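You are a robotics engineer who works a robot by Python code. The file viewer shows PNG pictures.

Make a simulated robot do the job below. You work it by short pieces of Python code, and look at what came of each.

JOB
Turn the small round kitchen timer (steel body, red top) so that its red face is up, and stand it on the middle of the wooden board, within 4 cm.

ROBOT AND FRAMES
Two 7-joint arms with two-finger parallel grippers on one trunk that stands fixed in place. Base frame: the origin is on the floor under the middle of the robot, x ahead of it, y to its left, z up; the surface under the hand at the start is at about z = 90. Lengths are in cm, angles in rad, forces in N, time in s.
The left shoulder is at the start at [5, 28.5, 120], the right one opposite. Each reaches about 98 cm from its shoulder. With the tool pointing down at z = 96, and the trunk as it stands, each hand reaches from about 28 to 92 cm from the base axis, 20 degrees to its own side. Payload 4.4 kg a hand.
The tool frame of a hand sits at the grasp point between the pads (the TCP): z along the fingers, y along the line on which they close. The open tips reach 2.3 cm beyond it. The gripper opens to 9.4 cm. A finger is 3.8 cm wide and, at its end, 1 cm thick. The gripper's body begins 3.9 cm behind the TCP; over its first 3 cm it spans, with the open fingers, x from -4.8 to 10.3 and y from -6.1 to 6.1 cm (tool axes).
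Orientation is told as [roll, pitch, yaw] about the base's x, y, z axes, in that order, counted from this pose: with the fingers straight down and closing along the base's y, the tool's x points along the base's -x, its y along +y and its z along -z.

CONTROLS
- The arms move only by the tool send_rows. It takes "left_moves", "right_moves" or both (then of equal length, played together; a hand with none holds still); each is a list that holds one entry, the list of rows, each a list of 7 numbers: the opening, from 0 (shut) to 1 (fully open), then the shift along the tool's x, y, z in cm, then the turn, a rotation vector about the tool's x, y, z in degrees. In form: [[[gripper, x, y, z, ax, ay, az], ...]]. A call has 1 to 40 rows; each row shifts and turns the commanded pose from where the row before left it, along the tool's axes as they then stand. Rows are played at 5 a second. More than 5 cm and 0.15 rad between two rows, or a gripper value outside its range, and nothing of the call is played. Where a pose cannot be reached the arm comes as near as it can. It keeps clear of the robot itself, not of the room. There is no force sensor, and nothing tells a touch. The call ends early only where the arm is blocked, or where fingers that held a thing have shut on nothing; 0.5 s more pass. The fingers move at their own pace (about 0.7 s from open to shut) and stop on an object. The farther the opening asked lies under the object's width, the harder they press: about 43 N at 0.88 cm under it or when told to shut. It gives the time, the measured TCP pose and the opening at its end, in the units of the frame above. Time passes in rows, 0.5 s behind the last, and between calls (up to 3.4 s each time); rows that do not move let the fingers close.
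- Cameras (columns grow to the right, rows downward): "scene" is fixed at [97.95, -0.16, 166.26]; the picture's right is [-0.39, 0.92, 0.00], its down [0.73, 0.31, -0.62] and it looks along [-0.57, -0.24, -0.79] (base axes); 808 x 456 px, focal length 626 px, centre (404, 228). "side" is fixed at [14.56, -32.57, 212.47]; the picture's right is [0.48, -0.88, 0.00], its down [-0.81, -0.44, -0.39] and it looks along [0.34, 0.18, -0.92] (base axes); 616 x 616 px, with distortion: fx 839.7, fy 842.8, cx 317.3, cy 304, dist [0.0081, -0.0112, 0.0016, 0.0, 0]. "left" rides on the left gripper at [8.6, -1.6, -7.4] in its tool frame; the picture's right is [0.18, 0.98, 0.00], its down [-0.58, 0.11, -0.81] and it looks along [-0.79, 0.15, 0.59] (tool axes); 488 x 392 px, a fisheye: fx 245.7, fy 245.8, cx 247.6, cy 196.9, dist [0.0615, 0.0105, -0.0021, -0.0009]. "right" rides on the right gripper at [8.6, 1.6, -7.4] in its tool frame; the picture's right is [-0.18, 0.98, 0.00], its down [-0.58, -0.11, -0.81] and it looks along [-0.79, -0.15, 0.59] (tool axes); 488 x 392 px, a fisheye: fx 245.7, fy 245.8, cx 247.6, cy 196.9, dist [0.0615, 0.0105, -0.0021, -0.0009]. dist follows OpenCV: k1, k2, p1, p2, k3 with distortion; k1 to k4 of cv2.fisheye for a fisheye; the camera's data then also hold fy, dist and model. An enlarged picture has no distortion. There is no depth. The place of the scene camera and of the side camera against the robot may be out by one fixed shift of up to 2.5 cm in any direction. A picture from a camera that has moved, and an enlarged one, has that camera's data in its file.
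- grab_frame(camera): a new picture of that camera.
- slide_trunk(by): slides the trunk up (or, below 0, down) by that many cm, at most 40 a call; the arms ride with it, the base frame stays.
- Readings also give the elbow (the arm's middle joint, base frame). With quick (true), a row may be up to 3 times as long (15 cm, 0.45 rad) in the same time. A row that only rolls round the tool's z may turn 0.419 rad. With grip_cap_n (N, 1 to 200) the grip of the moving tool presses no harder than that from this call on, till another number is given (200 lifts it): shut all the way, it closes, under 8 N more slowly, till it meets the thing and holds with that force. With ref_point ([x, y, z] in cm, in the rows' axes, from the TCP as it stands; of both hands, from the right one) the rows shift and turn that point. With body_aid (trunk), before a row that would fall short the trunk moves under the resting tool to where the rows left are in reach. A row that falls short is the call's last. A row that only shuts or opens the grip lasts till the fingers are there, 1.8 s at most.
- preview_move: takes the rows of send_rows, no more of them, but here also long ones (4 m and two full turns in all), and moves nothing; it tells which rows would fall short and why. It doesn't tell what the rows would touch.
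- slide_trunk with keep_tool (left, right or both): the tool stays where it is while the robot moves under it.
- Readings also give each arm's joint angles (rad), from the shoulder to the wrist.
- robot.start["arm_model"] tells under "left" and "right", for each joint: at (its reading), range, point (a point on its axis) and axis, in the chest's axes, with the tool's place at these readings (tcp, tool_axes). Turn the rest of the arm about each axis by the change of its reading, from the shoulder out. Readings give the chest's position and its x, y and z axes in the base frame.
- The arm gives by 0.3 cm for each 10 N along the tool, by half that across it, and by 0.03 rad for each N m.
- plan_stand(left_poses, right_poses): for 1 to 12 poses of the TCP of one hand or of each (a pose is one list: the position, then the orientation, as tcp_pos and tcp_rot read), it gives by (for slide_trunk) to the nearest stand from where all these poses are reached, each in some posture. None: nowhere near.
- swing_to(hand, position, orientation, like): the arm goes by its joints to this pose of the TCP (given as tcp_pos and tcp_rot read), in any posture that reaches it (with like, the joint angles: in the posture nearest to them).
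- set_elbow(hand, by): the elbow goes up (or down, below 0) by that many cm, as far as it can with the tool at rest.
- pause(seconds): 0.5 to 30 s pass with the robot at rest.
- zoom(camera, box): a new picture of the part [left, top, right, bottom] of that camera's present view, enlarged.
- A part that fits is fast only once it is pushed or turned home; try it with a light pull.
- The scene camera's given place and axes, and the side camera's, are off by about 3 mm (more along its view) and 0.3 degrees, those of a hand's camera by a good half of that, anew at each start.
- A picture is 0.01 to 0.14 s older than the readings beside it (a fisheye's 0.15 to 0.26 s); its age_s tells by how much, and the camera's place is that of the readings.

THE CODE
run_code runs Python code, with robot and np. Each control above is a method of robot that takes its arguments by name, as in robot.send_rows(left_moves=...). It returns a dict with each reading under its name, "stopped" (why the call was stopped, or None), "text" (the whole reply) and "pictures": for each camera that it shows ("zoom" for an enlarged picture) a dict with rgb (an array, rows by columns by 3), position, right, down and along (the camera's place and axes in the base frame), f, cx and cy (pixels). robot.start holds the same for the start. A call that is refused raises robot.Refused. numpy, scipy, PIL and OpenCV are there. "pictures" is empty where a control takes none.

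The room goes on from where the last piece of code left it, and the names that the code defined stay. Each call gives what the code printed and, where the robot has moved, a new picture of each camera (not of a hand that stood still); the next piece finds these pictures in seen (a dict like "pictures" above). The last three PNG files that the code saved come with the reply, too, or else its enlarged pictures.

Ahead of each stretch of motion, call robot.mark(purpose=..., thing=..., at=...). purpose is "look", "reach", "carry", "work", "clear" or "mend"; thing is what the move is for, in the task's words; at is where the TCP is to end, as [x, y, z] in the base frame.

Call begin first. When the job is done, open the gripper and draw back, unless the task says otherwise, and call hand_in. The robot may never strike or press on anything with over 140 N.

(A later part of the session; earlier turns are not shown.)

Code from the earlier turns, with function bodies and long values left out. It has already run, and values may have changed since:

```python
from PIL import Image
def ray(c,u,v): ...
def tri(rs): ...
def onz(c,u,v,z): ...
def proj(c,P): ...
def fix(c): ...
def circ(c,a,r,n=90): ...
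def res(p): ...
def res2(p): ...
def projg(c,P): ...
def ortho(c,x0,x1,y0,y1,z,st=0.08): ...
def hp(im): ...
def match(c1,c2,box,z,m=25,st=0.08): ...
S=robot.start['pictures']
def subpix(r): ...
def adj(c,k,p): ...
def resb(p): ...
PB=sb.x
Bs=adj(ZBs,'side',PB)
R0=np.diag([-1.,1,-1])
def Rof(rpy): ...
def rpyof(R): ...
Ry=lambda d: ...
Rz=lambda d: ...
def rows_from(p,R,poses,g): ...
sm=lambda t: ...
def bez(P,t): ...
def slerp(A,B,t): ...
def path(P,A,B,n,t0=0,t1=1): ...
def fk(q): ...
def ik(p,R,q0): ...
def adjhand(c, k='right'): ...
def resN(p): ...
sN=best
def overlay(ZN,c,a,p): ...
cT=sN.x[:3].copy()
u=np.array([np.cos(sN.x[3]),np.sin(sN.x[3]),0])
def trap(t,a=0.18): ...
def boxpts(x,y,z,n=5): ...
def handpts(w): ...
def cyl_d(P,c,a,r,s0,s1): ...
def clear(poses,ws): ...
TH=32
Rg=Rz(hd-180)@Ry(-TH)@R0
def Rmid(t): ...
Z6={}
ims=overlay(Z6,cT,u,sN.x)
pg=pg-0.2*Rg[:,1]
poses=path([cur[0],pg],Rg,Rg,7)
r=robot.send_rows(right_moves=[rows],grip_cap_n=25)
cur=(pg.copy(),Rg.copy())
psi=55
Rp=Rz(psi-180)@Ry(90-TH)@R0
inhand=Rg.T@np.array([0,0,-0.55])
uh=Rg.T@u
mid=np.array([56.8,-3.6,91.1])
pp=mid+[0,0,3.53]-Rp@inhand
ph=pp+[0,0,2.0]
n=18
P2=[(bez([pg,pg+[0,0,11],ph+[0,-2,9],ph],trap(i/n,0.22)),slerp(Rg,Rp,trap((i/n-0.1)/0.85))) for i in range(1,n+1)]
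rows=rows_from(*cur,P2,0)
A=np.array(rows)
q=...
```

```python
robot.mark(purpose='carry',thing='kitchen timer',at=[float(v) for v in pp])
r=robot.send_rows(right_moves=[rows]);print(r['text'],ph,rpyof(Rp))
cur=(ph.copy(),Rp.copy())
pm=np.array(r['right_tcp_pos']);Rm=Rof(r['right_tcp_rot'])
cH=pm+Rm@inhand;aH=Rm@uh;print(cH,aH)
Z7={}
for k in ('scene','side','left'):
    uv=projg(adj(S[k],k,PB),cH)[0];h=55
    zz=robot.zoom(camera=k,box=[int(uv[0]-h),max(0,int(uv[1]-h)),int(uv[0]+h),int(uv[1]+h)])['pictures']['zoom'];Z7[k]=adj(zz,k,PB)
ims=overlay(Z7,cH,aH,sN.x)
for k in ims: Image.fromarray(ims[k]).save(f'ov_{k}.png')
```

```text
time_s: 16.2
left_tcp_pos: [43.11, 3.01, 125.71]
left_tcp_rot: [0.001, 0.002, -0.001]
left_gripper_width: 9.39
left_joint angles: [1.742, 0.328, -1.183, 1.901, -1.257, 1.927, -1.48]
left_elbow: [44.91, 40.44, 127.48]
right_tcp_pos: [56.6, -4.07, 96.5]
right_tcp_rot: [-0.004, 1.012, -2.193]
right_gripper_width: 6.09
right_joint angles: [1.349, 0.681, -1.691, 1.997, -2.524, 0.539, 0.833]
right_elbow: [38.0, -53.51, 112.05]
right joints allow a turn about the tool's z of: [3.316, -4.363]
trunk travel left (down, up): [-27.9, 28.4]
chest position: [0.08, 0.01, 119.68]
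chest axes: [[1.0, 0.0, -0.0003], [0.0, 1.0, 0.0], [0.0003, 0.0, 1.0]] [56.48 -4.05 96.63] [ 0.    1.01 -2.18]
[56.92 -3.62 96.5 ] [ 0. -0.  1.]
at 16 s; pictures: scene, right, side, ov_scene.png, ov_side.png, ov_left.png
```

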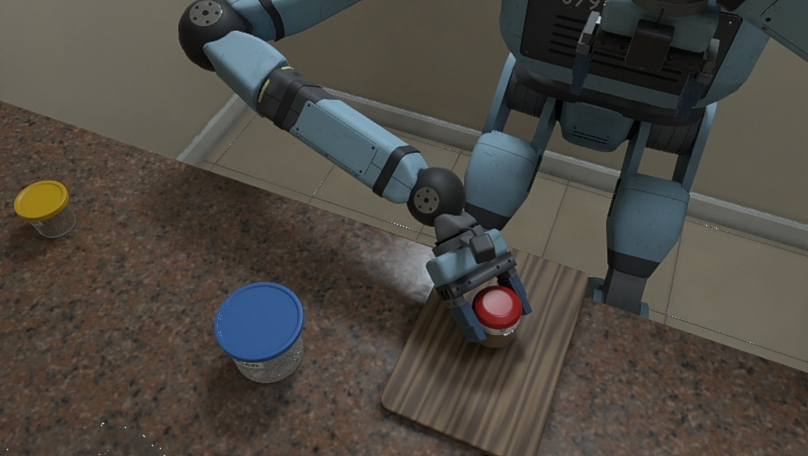

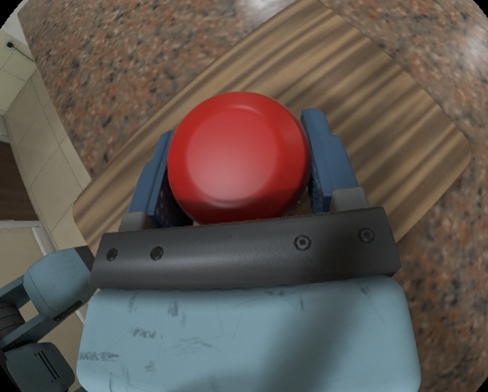

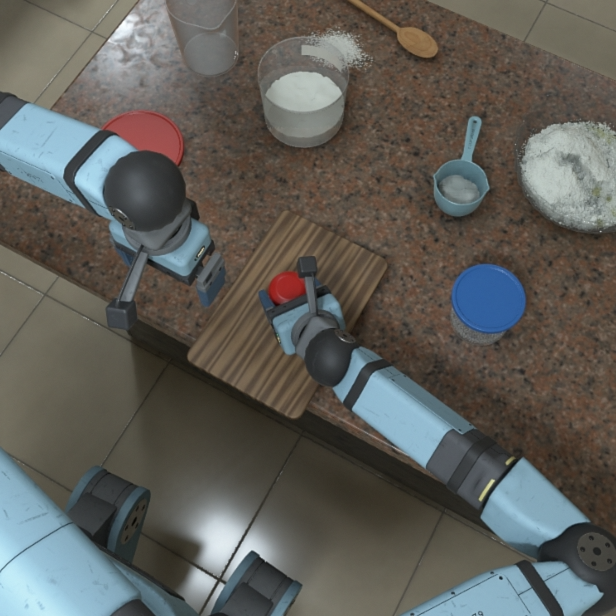

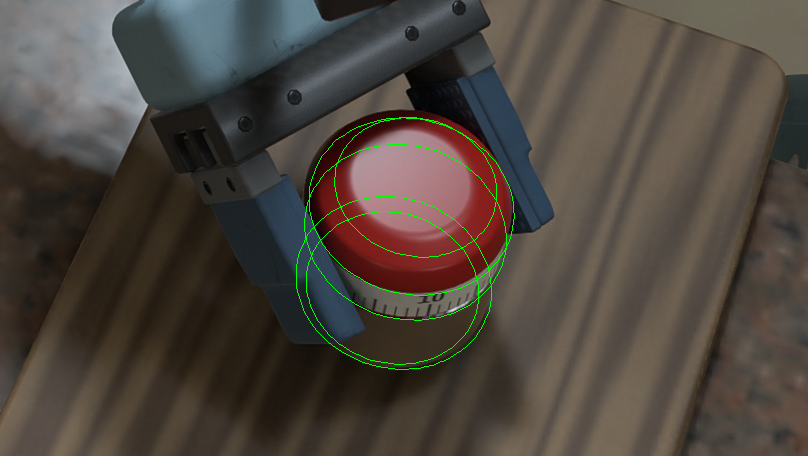

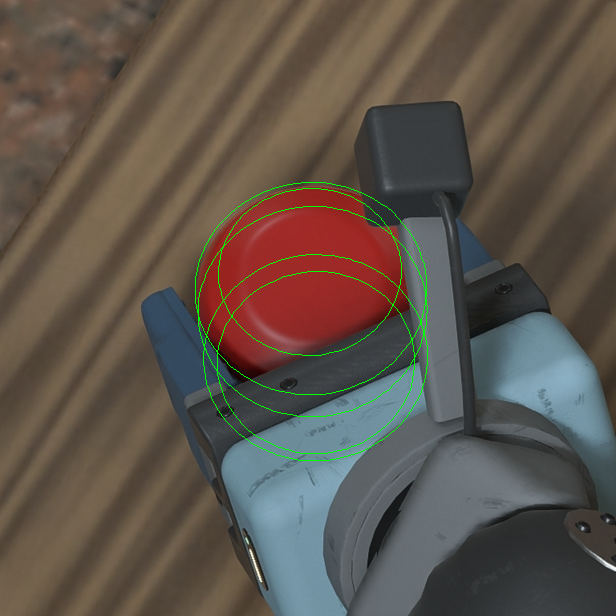

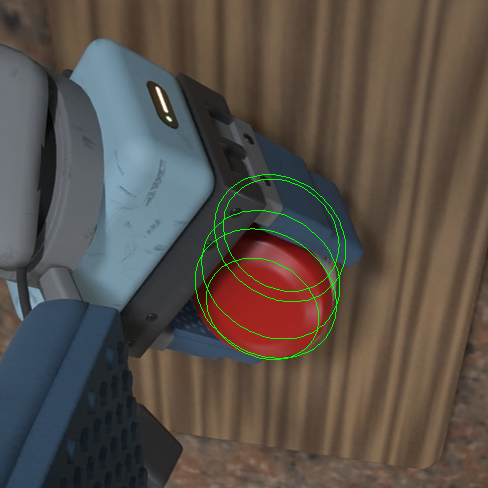

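```python
pp2=ph+[0,0,-1.95]
robot.mark(purpose='carry',thing='kitchen timer',at=[float(v) for v in pp2])
poses=[(ph+[0,0,-d],Rp) for d in (0.6,1.3,1.75,1.95)]
r=robot.send_rows(right_moves=[rows_from(*cur,poses,0)]);print(r['text'],pp2)
cur=(pp2.copy(),Rp.copy())
z=robot.zoom(camera='scene',box=[440,270,550,380])
```

```text
time_s: 17.3
left_tcp_pos: [43.06, 3.01, 125.73]
left_tcp_rot: [0.001, 0.002, -0.001]
left_gripper_width: 9.39
left_joint angles: [1.738, 0.33, -1.185, 1.904, -1.26, 1.923, -1.48]
left_elbow: [44.71, 40.43, 127.76]
right_tcp_pos: [56.6, -4.1, 94.58]
right_tcp_rot: [0.0, 1.013, -2.187]
right_gripper_width: 6.09
right_joint angles: [1.309, 0.672, -1.695, 1.974, -2.574, 0.524, 0.843]
right_elbow: [37.87, -53.27, 110.95]
right joints allow a turn about the tool's z of: [3.316, -4.189]
trunk travel left (down, up): [-27.9, 28.4]
chest position: [-0.13, 0.03, 119.87]
chest axes: [[1.0, 0.0, 0.0003], [0.0, 1.0, -0.0001], [-0.0003, 0.0001, 1.0]] [56.48 -4.05 94.68]
at 17 s; pictures: scene, right, side, 065_zoom.png
```

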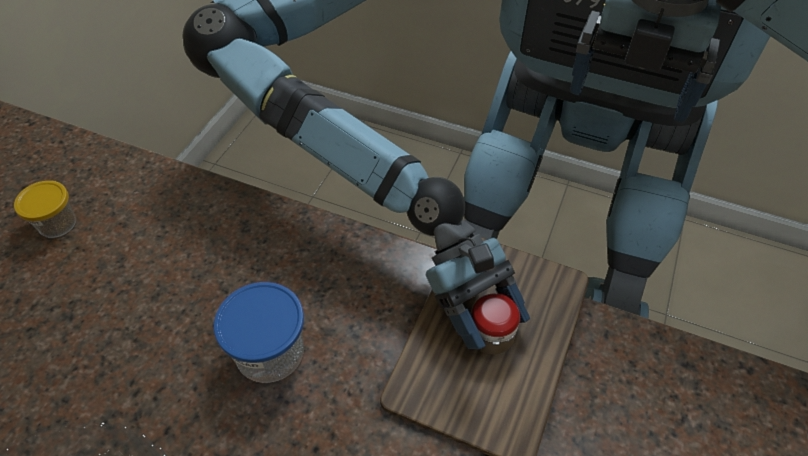

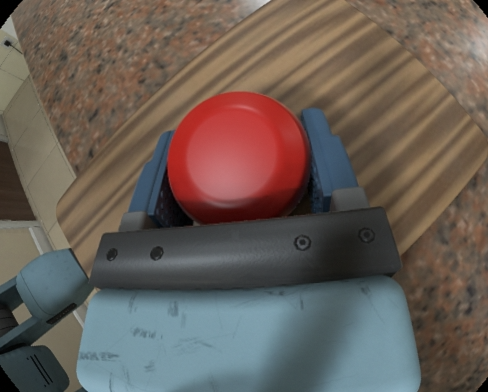

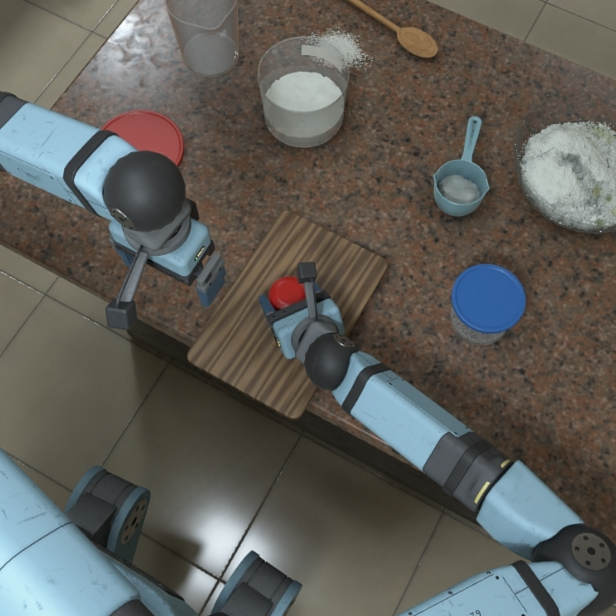

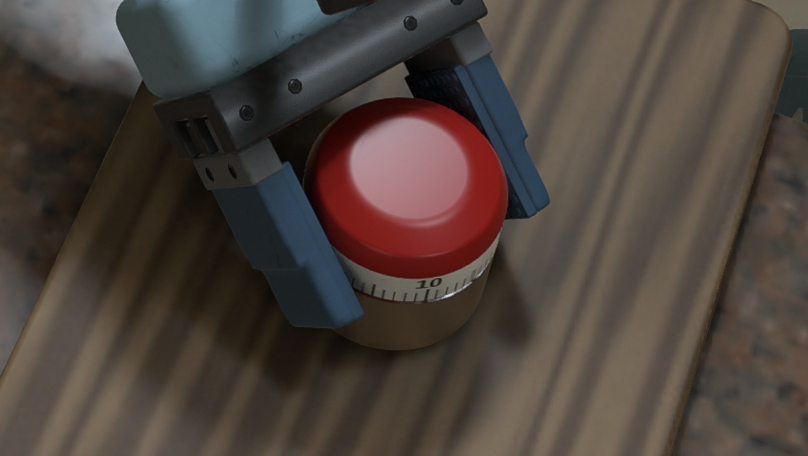

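```python
cr=adjhand(robot.grab_frame(camera='right')['pictures']['right'])
for z in np.arange(90.5,91.7,0.1):
    print(round(z,2),[tuple(map(float,match(Bs,cr,b,z,m=8)[1:3])) for b in ((63,71,-11,-5),(63,71,-1,5.5),(52,62,1,6))])
print(np.array(r['right_tcp_pos'])[2]-3.53)
```

```text
90.5 [(-0.16, 0.95), (-0.48, 0.87), (-0.56, 0.64)]
90.6 [(-0.16, 0.96), (-0.48, 0.87), (-0.56, 0.65)]
90.7 [(-0.16, 0.96), (-0.48, 0.86), (-0.48, 0.67)]
90.8 [(-0.24, 0.97), (-0.4, 0.84), (-0.48, 0.69)]
90.9 [(-0.24, 0.98), (-0.4, 0.83), (-0.48, 0.7)]
91.0 [(-0.32, 0.98), (-0.4, 0.81), (-0.4, 0.71)]
91.1 [(-0.32, 0.98), (-0.32, 0.8), (-0.4, 0.73)]
91.2 [(-0.32, 0.98), (-0.32, 0.79), (-0.32, 0.75)]
91.3 [(-0.4, 0.98), (-0.32, 0.77), (-0.32, 0.76)]
91.4 [(-0.4, 0.98), (-0.24, 0.75), (-0.24, 0.79)]
91.5 [(-0.48, 0.97), (-0.24, 0.73), (-0.24, 0.8)]
91.6 [(-0.48, 0.97), (-0.24, 0.71), (-0.16, 0.82)]
91.7 [(-0.56, 0.96), (-0.16, 0.69), (-0.16, 0.83)]
91.05
at 17 s; pictures: none, as the robot has not moved
```

```python
pe=pp2-10*Rp[:,2]+[0,0,7]
poses=[(bez([pp2,pp2-6*Rp[:,2]+[0,0,1],pe],trap(i/8,0.3)),Rp) for i in range(1,9)]
rows=[[1,0,0,0,0,0,0]]+rows_from(*cur,poses,1)
pv=robot.preview_move(right_moves=[rows]);print(pv['text'])
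if 'every row' in pv['text']:
    robot.mark(purpose='clear',thing='kitchen timer',at=[float(v) for v in pe])
    r=robot.send_rows(right_moves=[rows]);print(r['text'])
    cur=(pe,Rp)
    Z8={}
    for k,b in (('scene',[440,270,550,380]),('side',[235,245,345,355]),('right',[160,0,320,160])):
        zz=robot.zoom(camera=k,box=b)['pictures']['zoom'];Z8[k]=adjhand(zz) if k=='right' else adj(zz,k,PB)
```

```text
every row is in reach
time_s: 20.0
left_tcp_pos: [43.08, 3.0, 125.72]
left_tcp_rot: [0.001, 0.002, -0.001]
left_gripper_width: 9.39
left_joint angles: [1.74, 0.33, -1.185, 1.904, -1.258, 1.925, -1.48]
left_elbow: [44.57, 40.47, 127.4]
right_tcp_pos: [51.76, -10.92, 106.93]
right_tcp_rot: [0.002, 1.011, -2.187]
right_gripper_width: 9.42
right_joint angles: [1.588, 0.908, -1.719, 2.239, -2.267, 0.571, 0.75]
right_elbow: [32.74, -60.5, 119.89]
right joints allow a turn about the tool's z of: [3.316, -4.538]
trunk travel left (down, up): [-27.9, 28.4]
chest position: [-0.06, -0.0, 119.96]
chest axes: [[1.0, 0.0, 0.0], [0.0, 1.0, -0.0001], [0.0, 0.0001, 1.0]]
at 20 s; pictures: scene, right, side, 070_zoom.png, 071_zoom.png, 072_zoom.png
```

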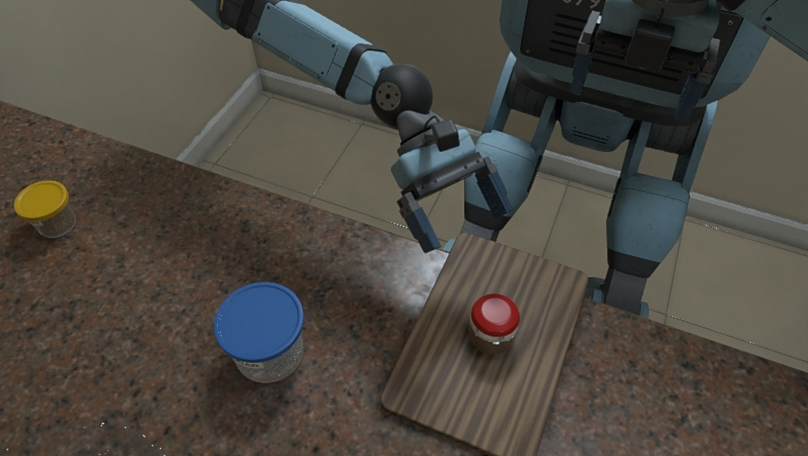

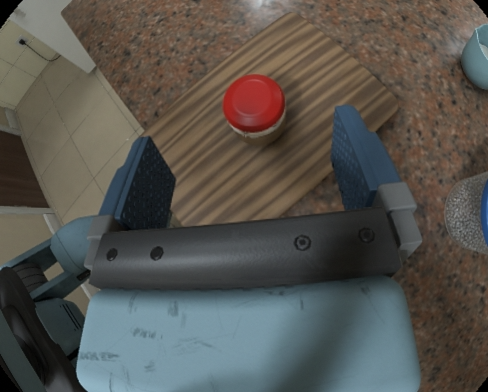

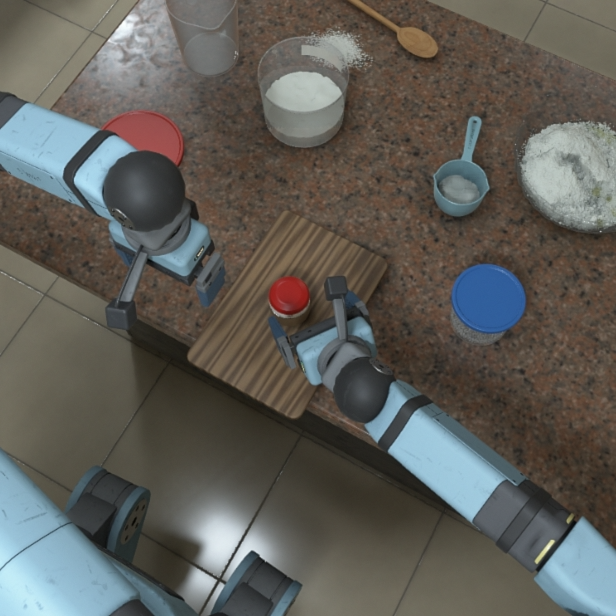

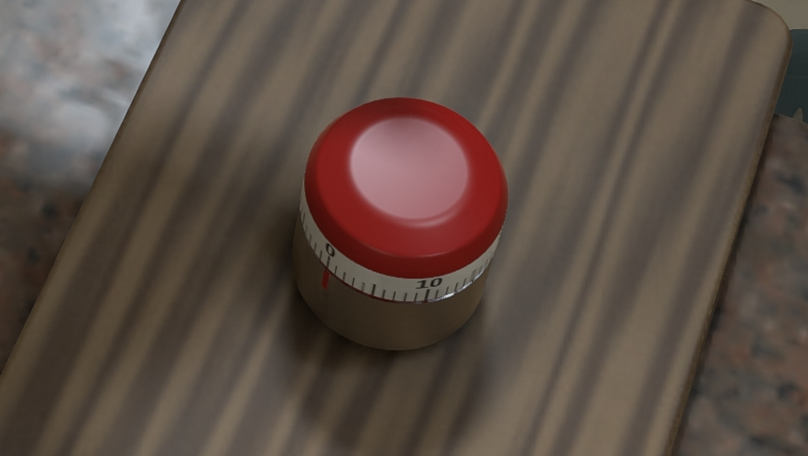

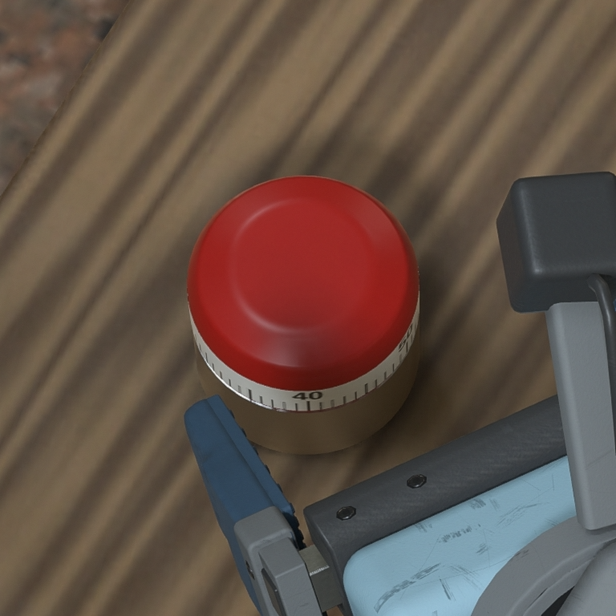

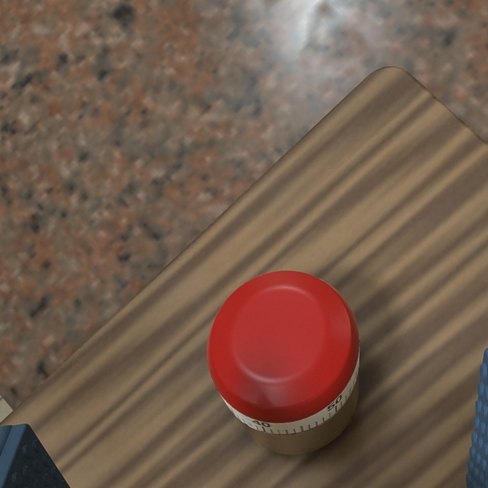

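```python
P_,e=tri([ray(Z8['scene'],409,167),ray(Z8['side'],303,266),ray(Z8['right'],283,333)]);print(P_,e)
cs=np.array([onz(Bs,*uv,91.15) for uv in [(294,36),(564,171),(323,581),(38,420)]]);print(cs.mean(0),np.linalg.norm(P_[:2]-cs.mean(0)[:2]))
```

```text
[56.84 -3.72 97.4 ] [0.07, 0.12, 0.15]
[56.62 -3.8  91.15] 0.23519298960488466
at 20 s; pictures: none, as the robot has not moved
```

Request:
hand_in()

```text
Handed in.
```

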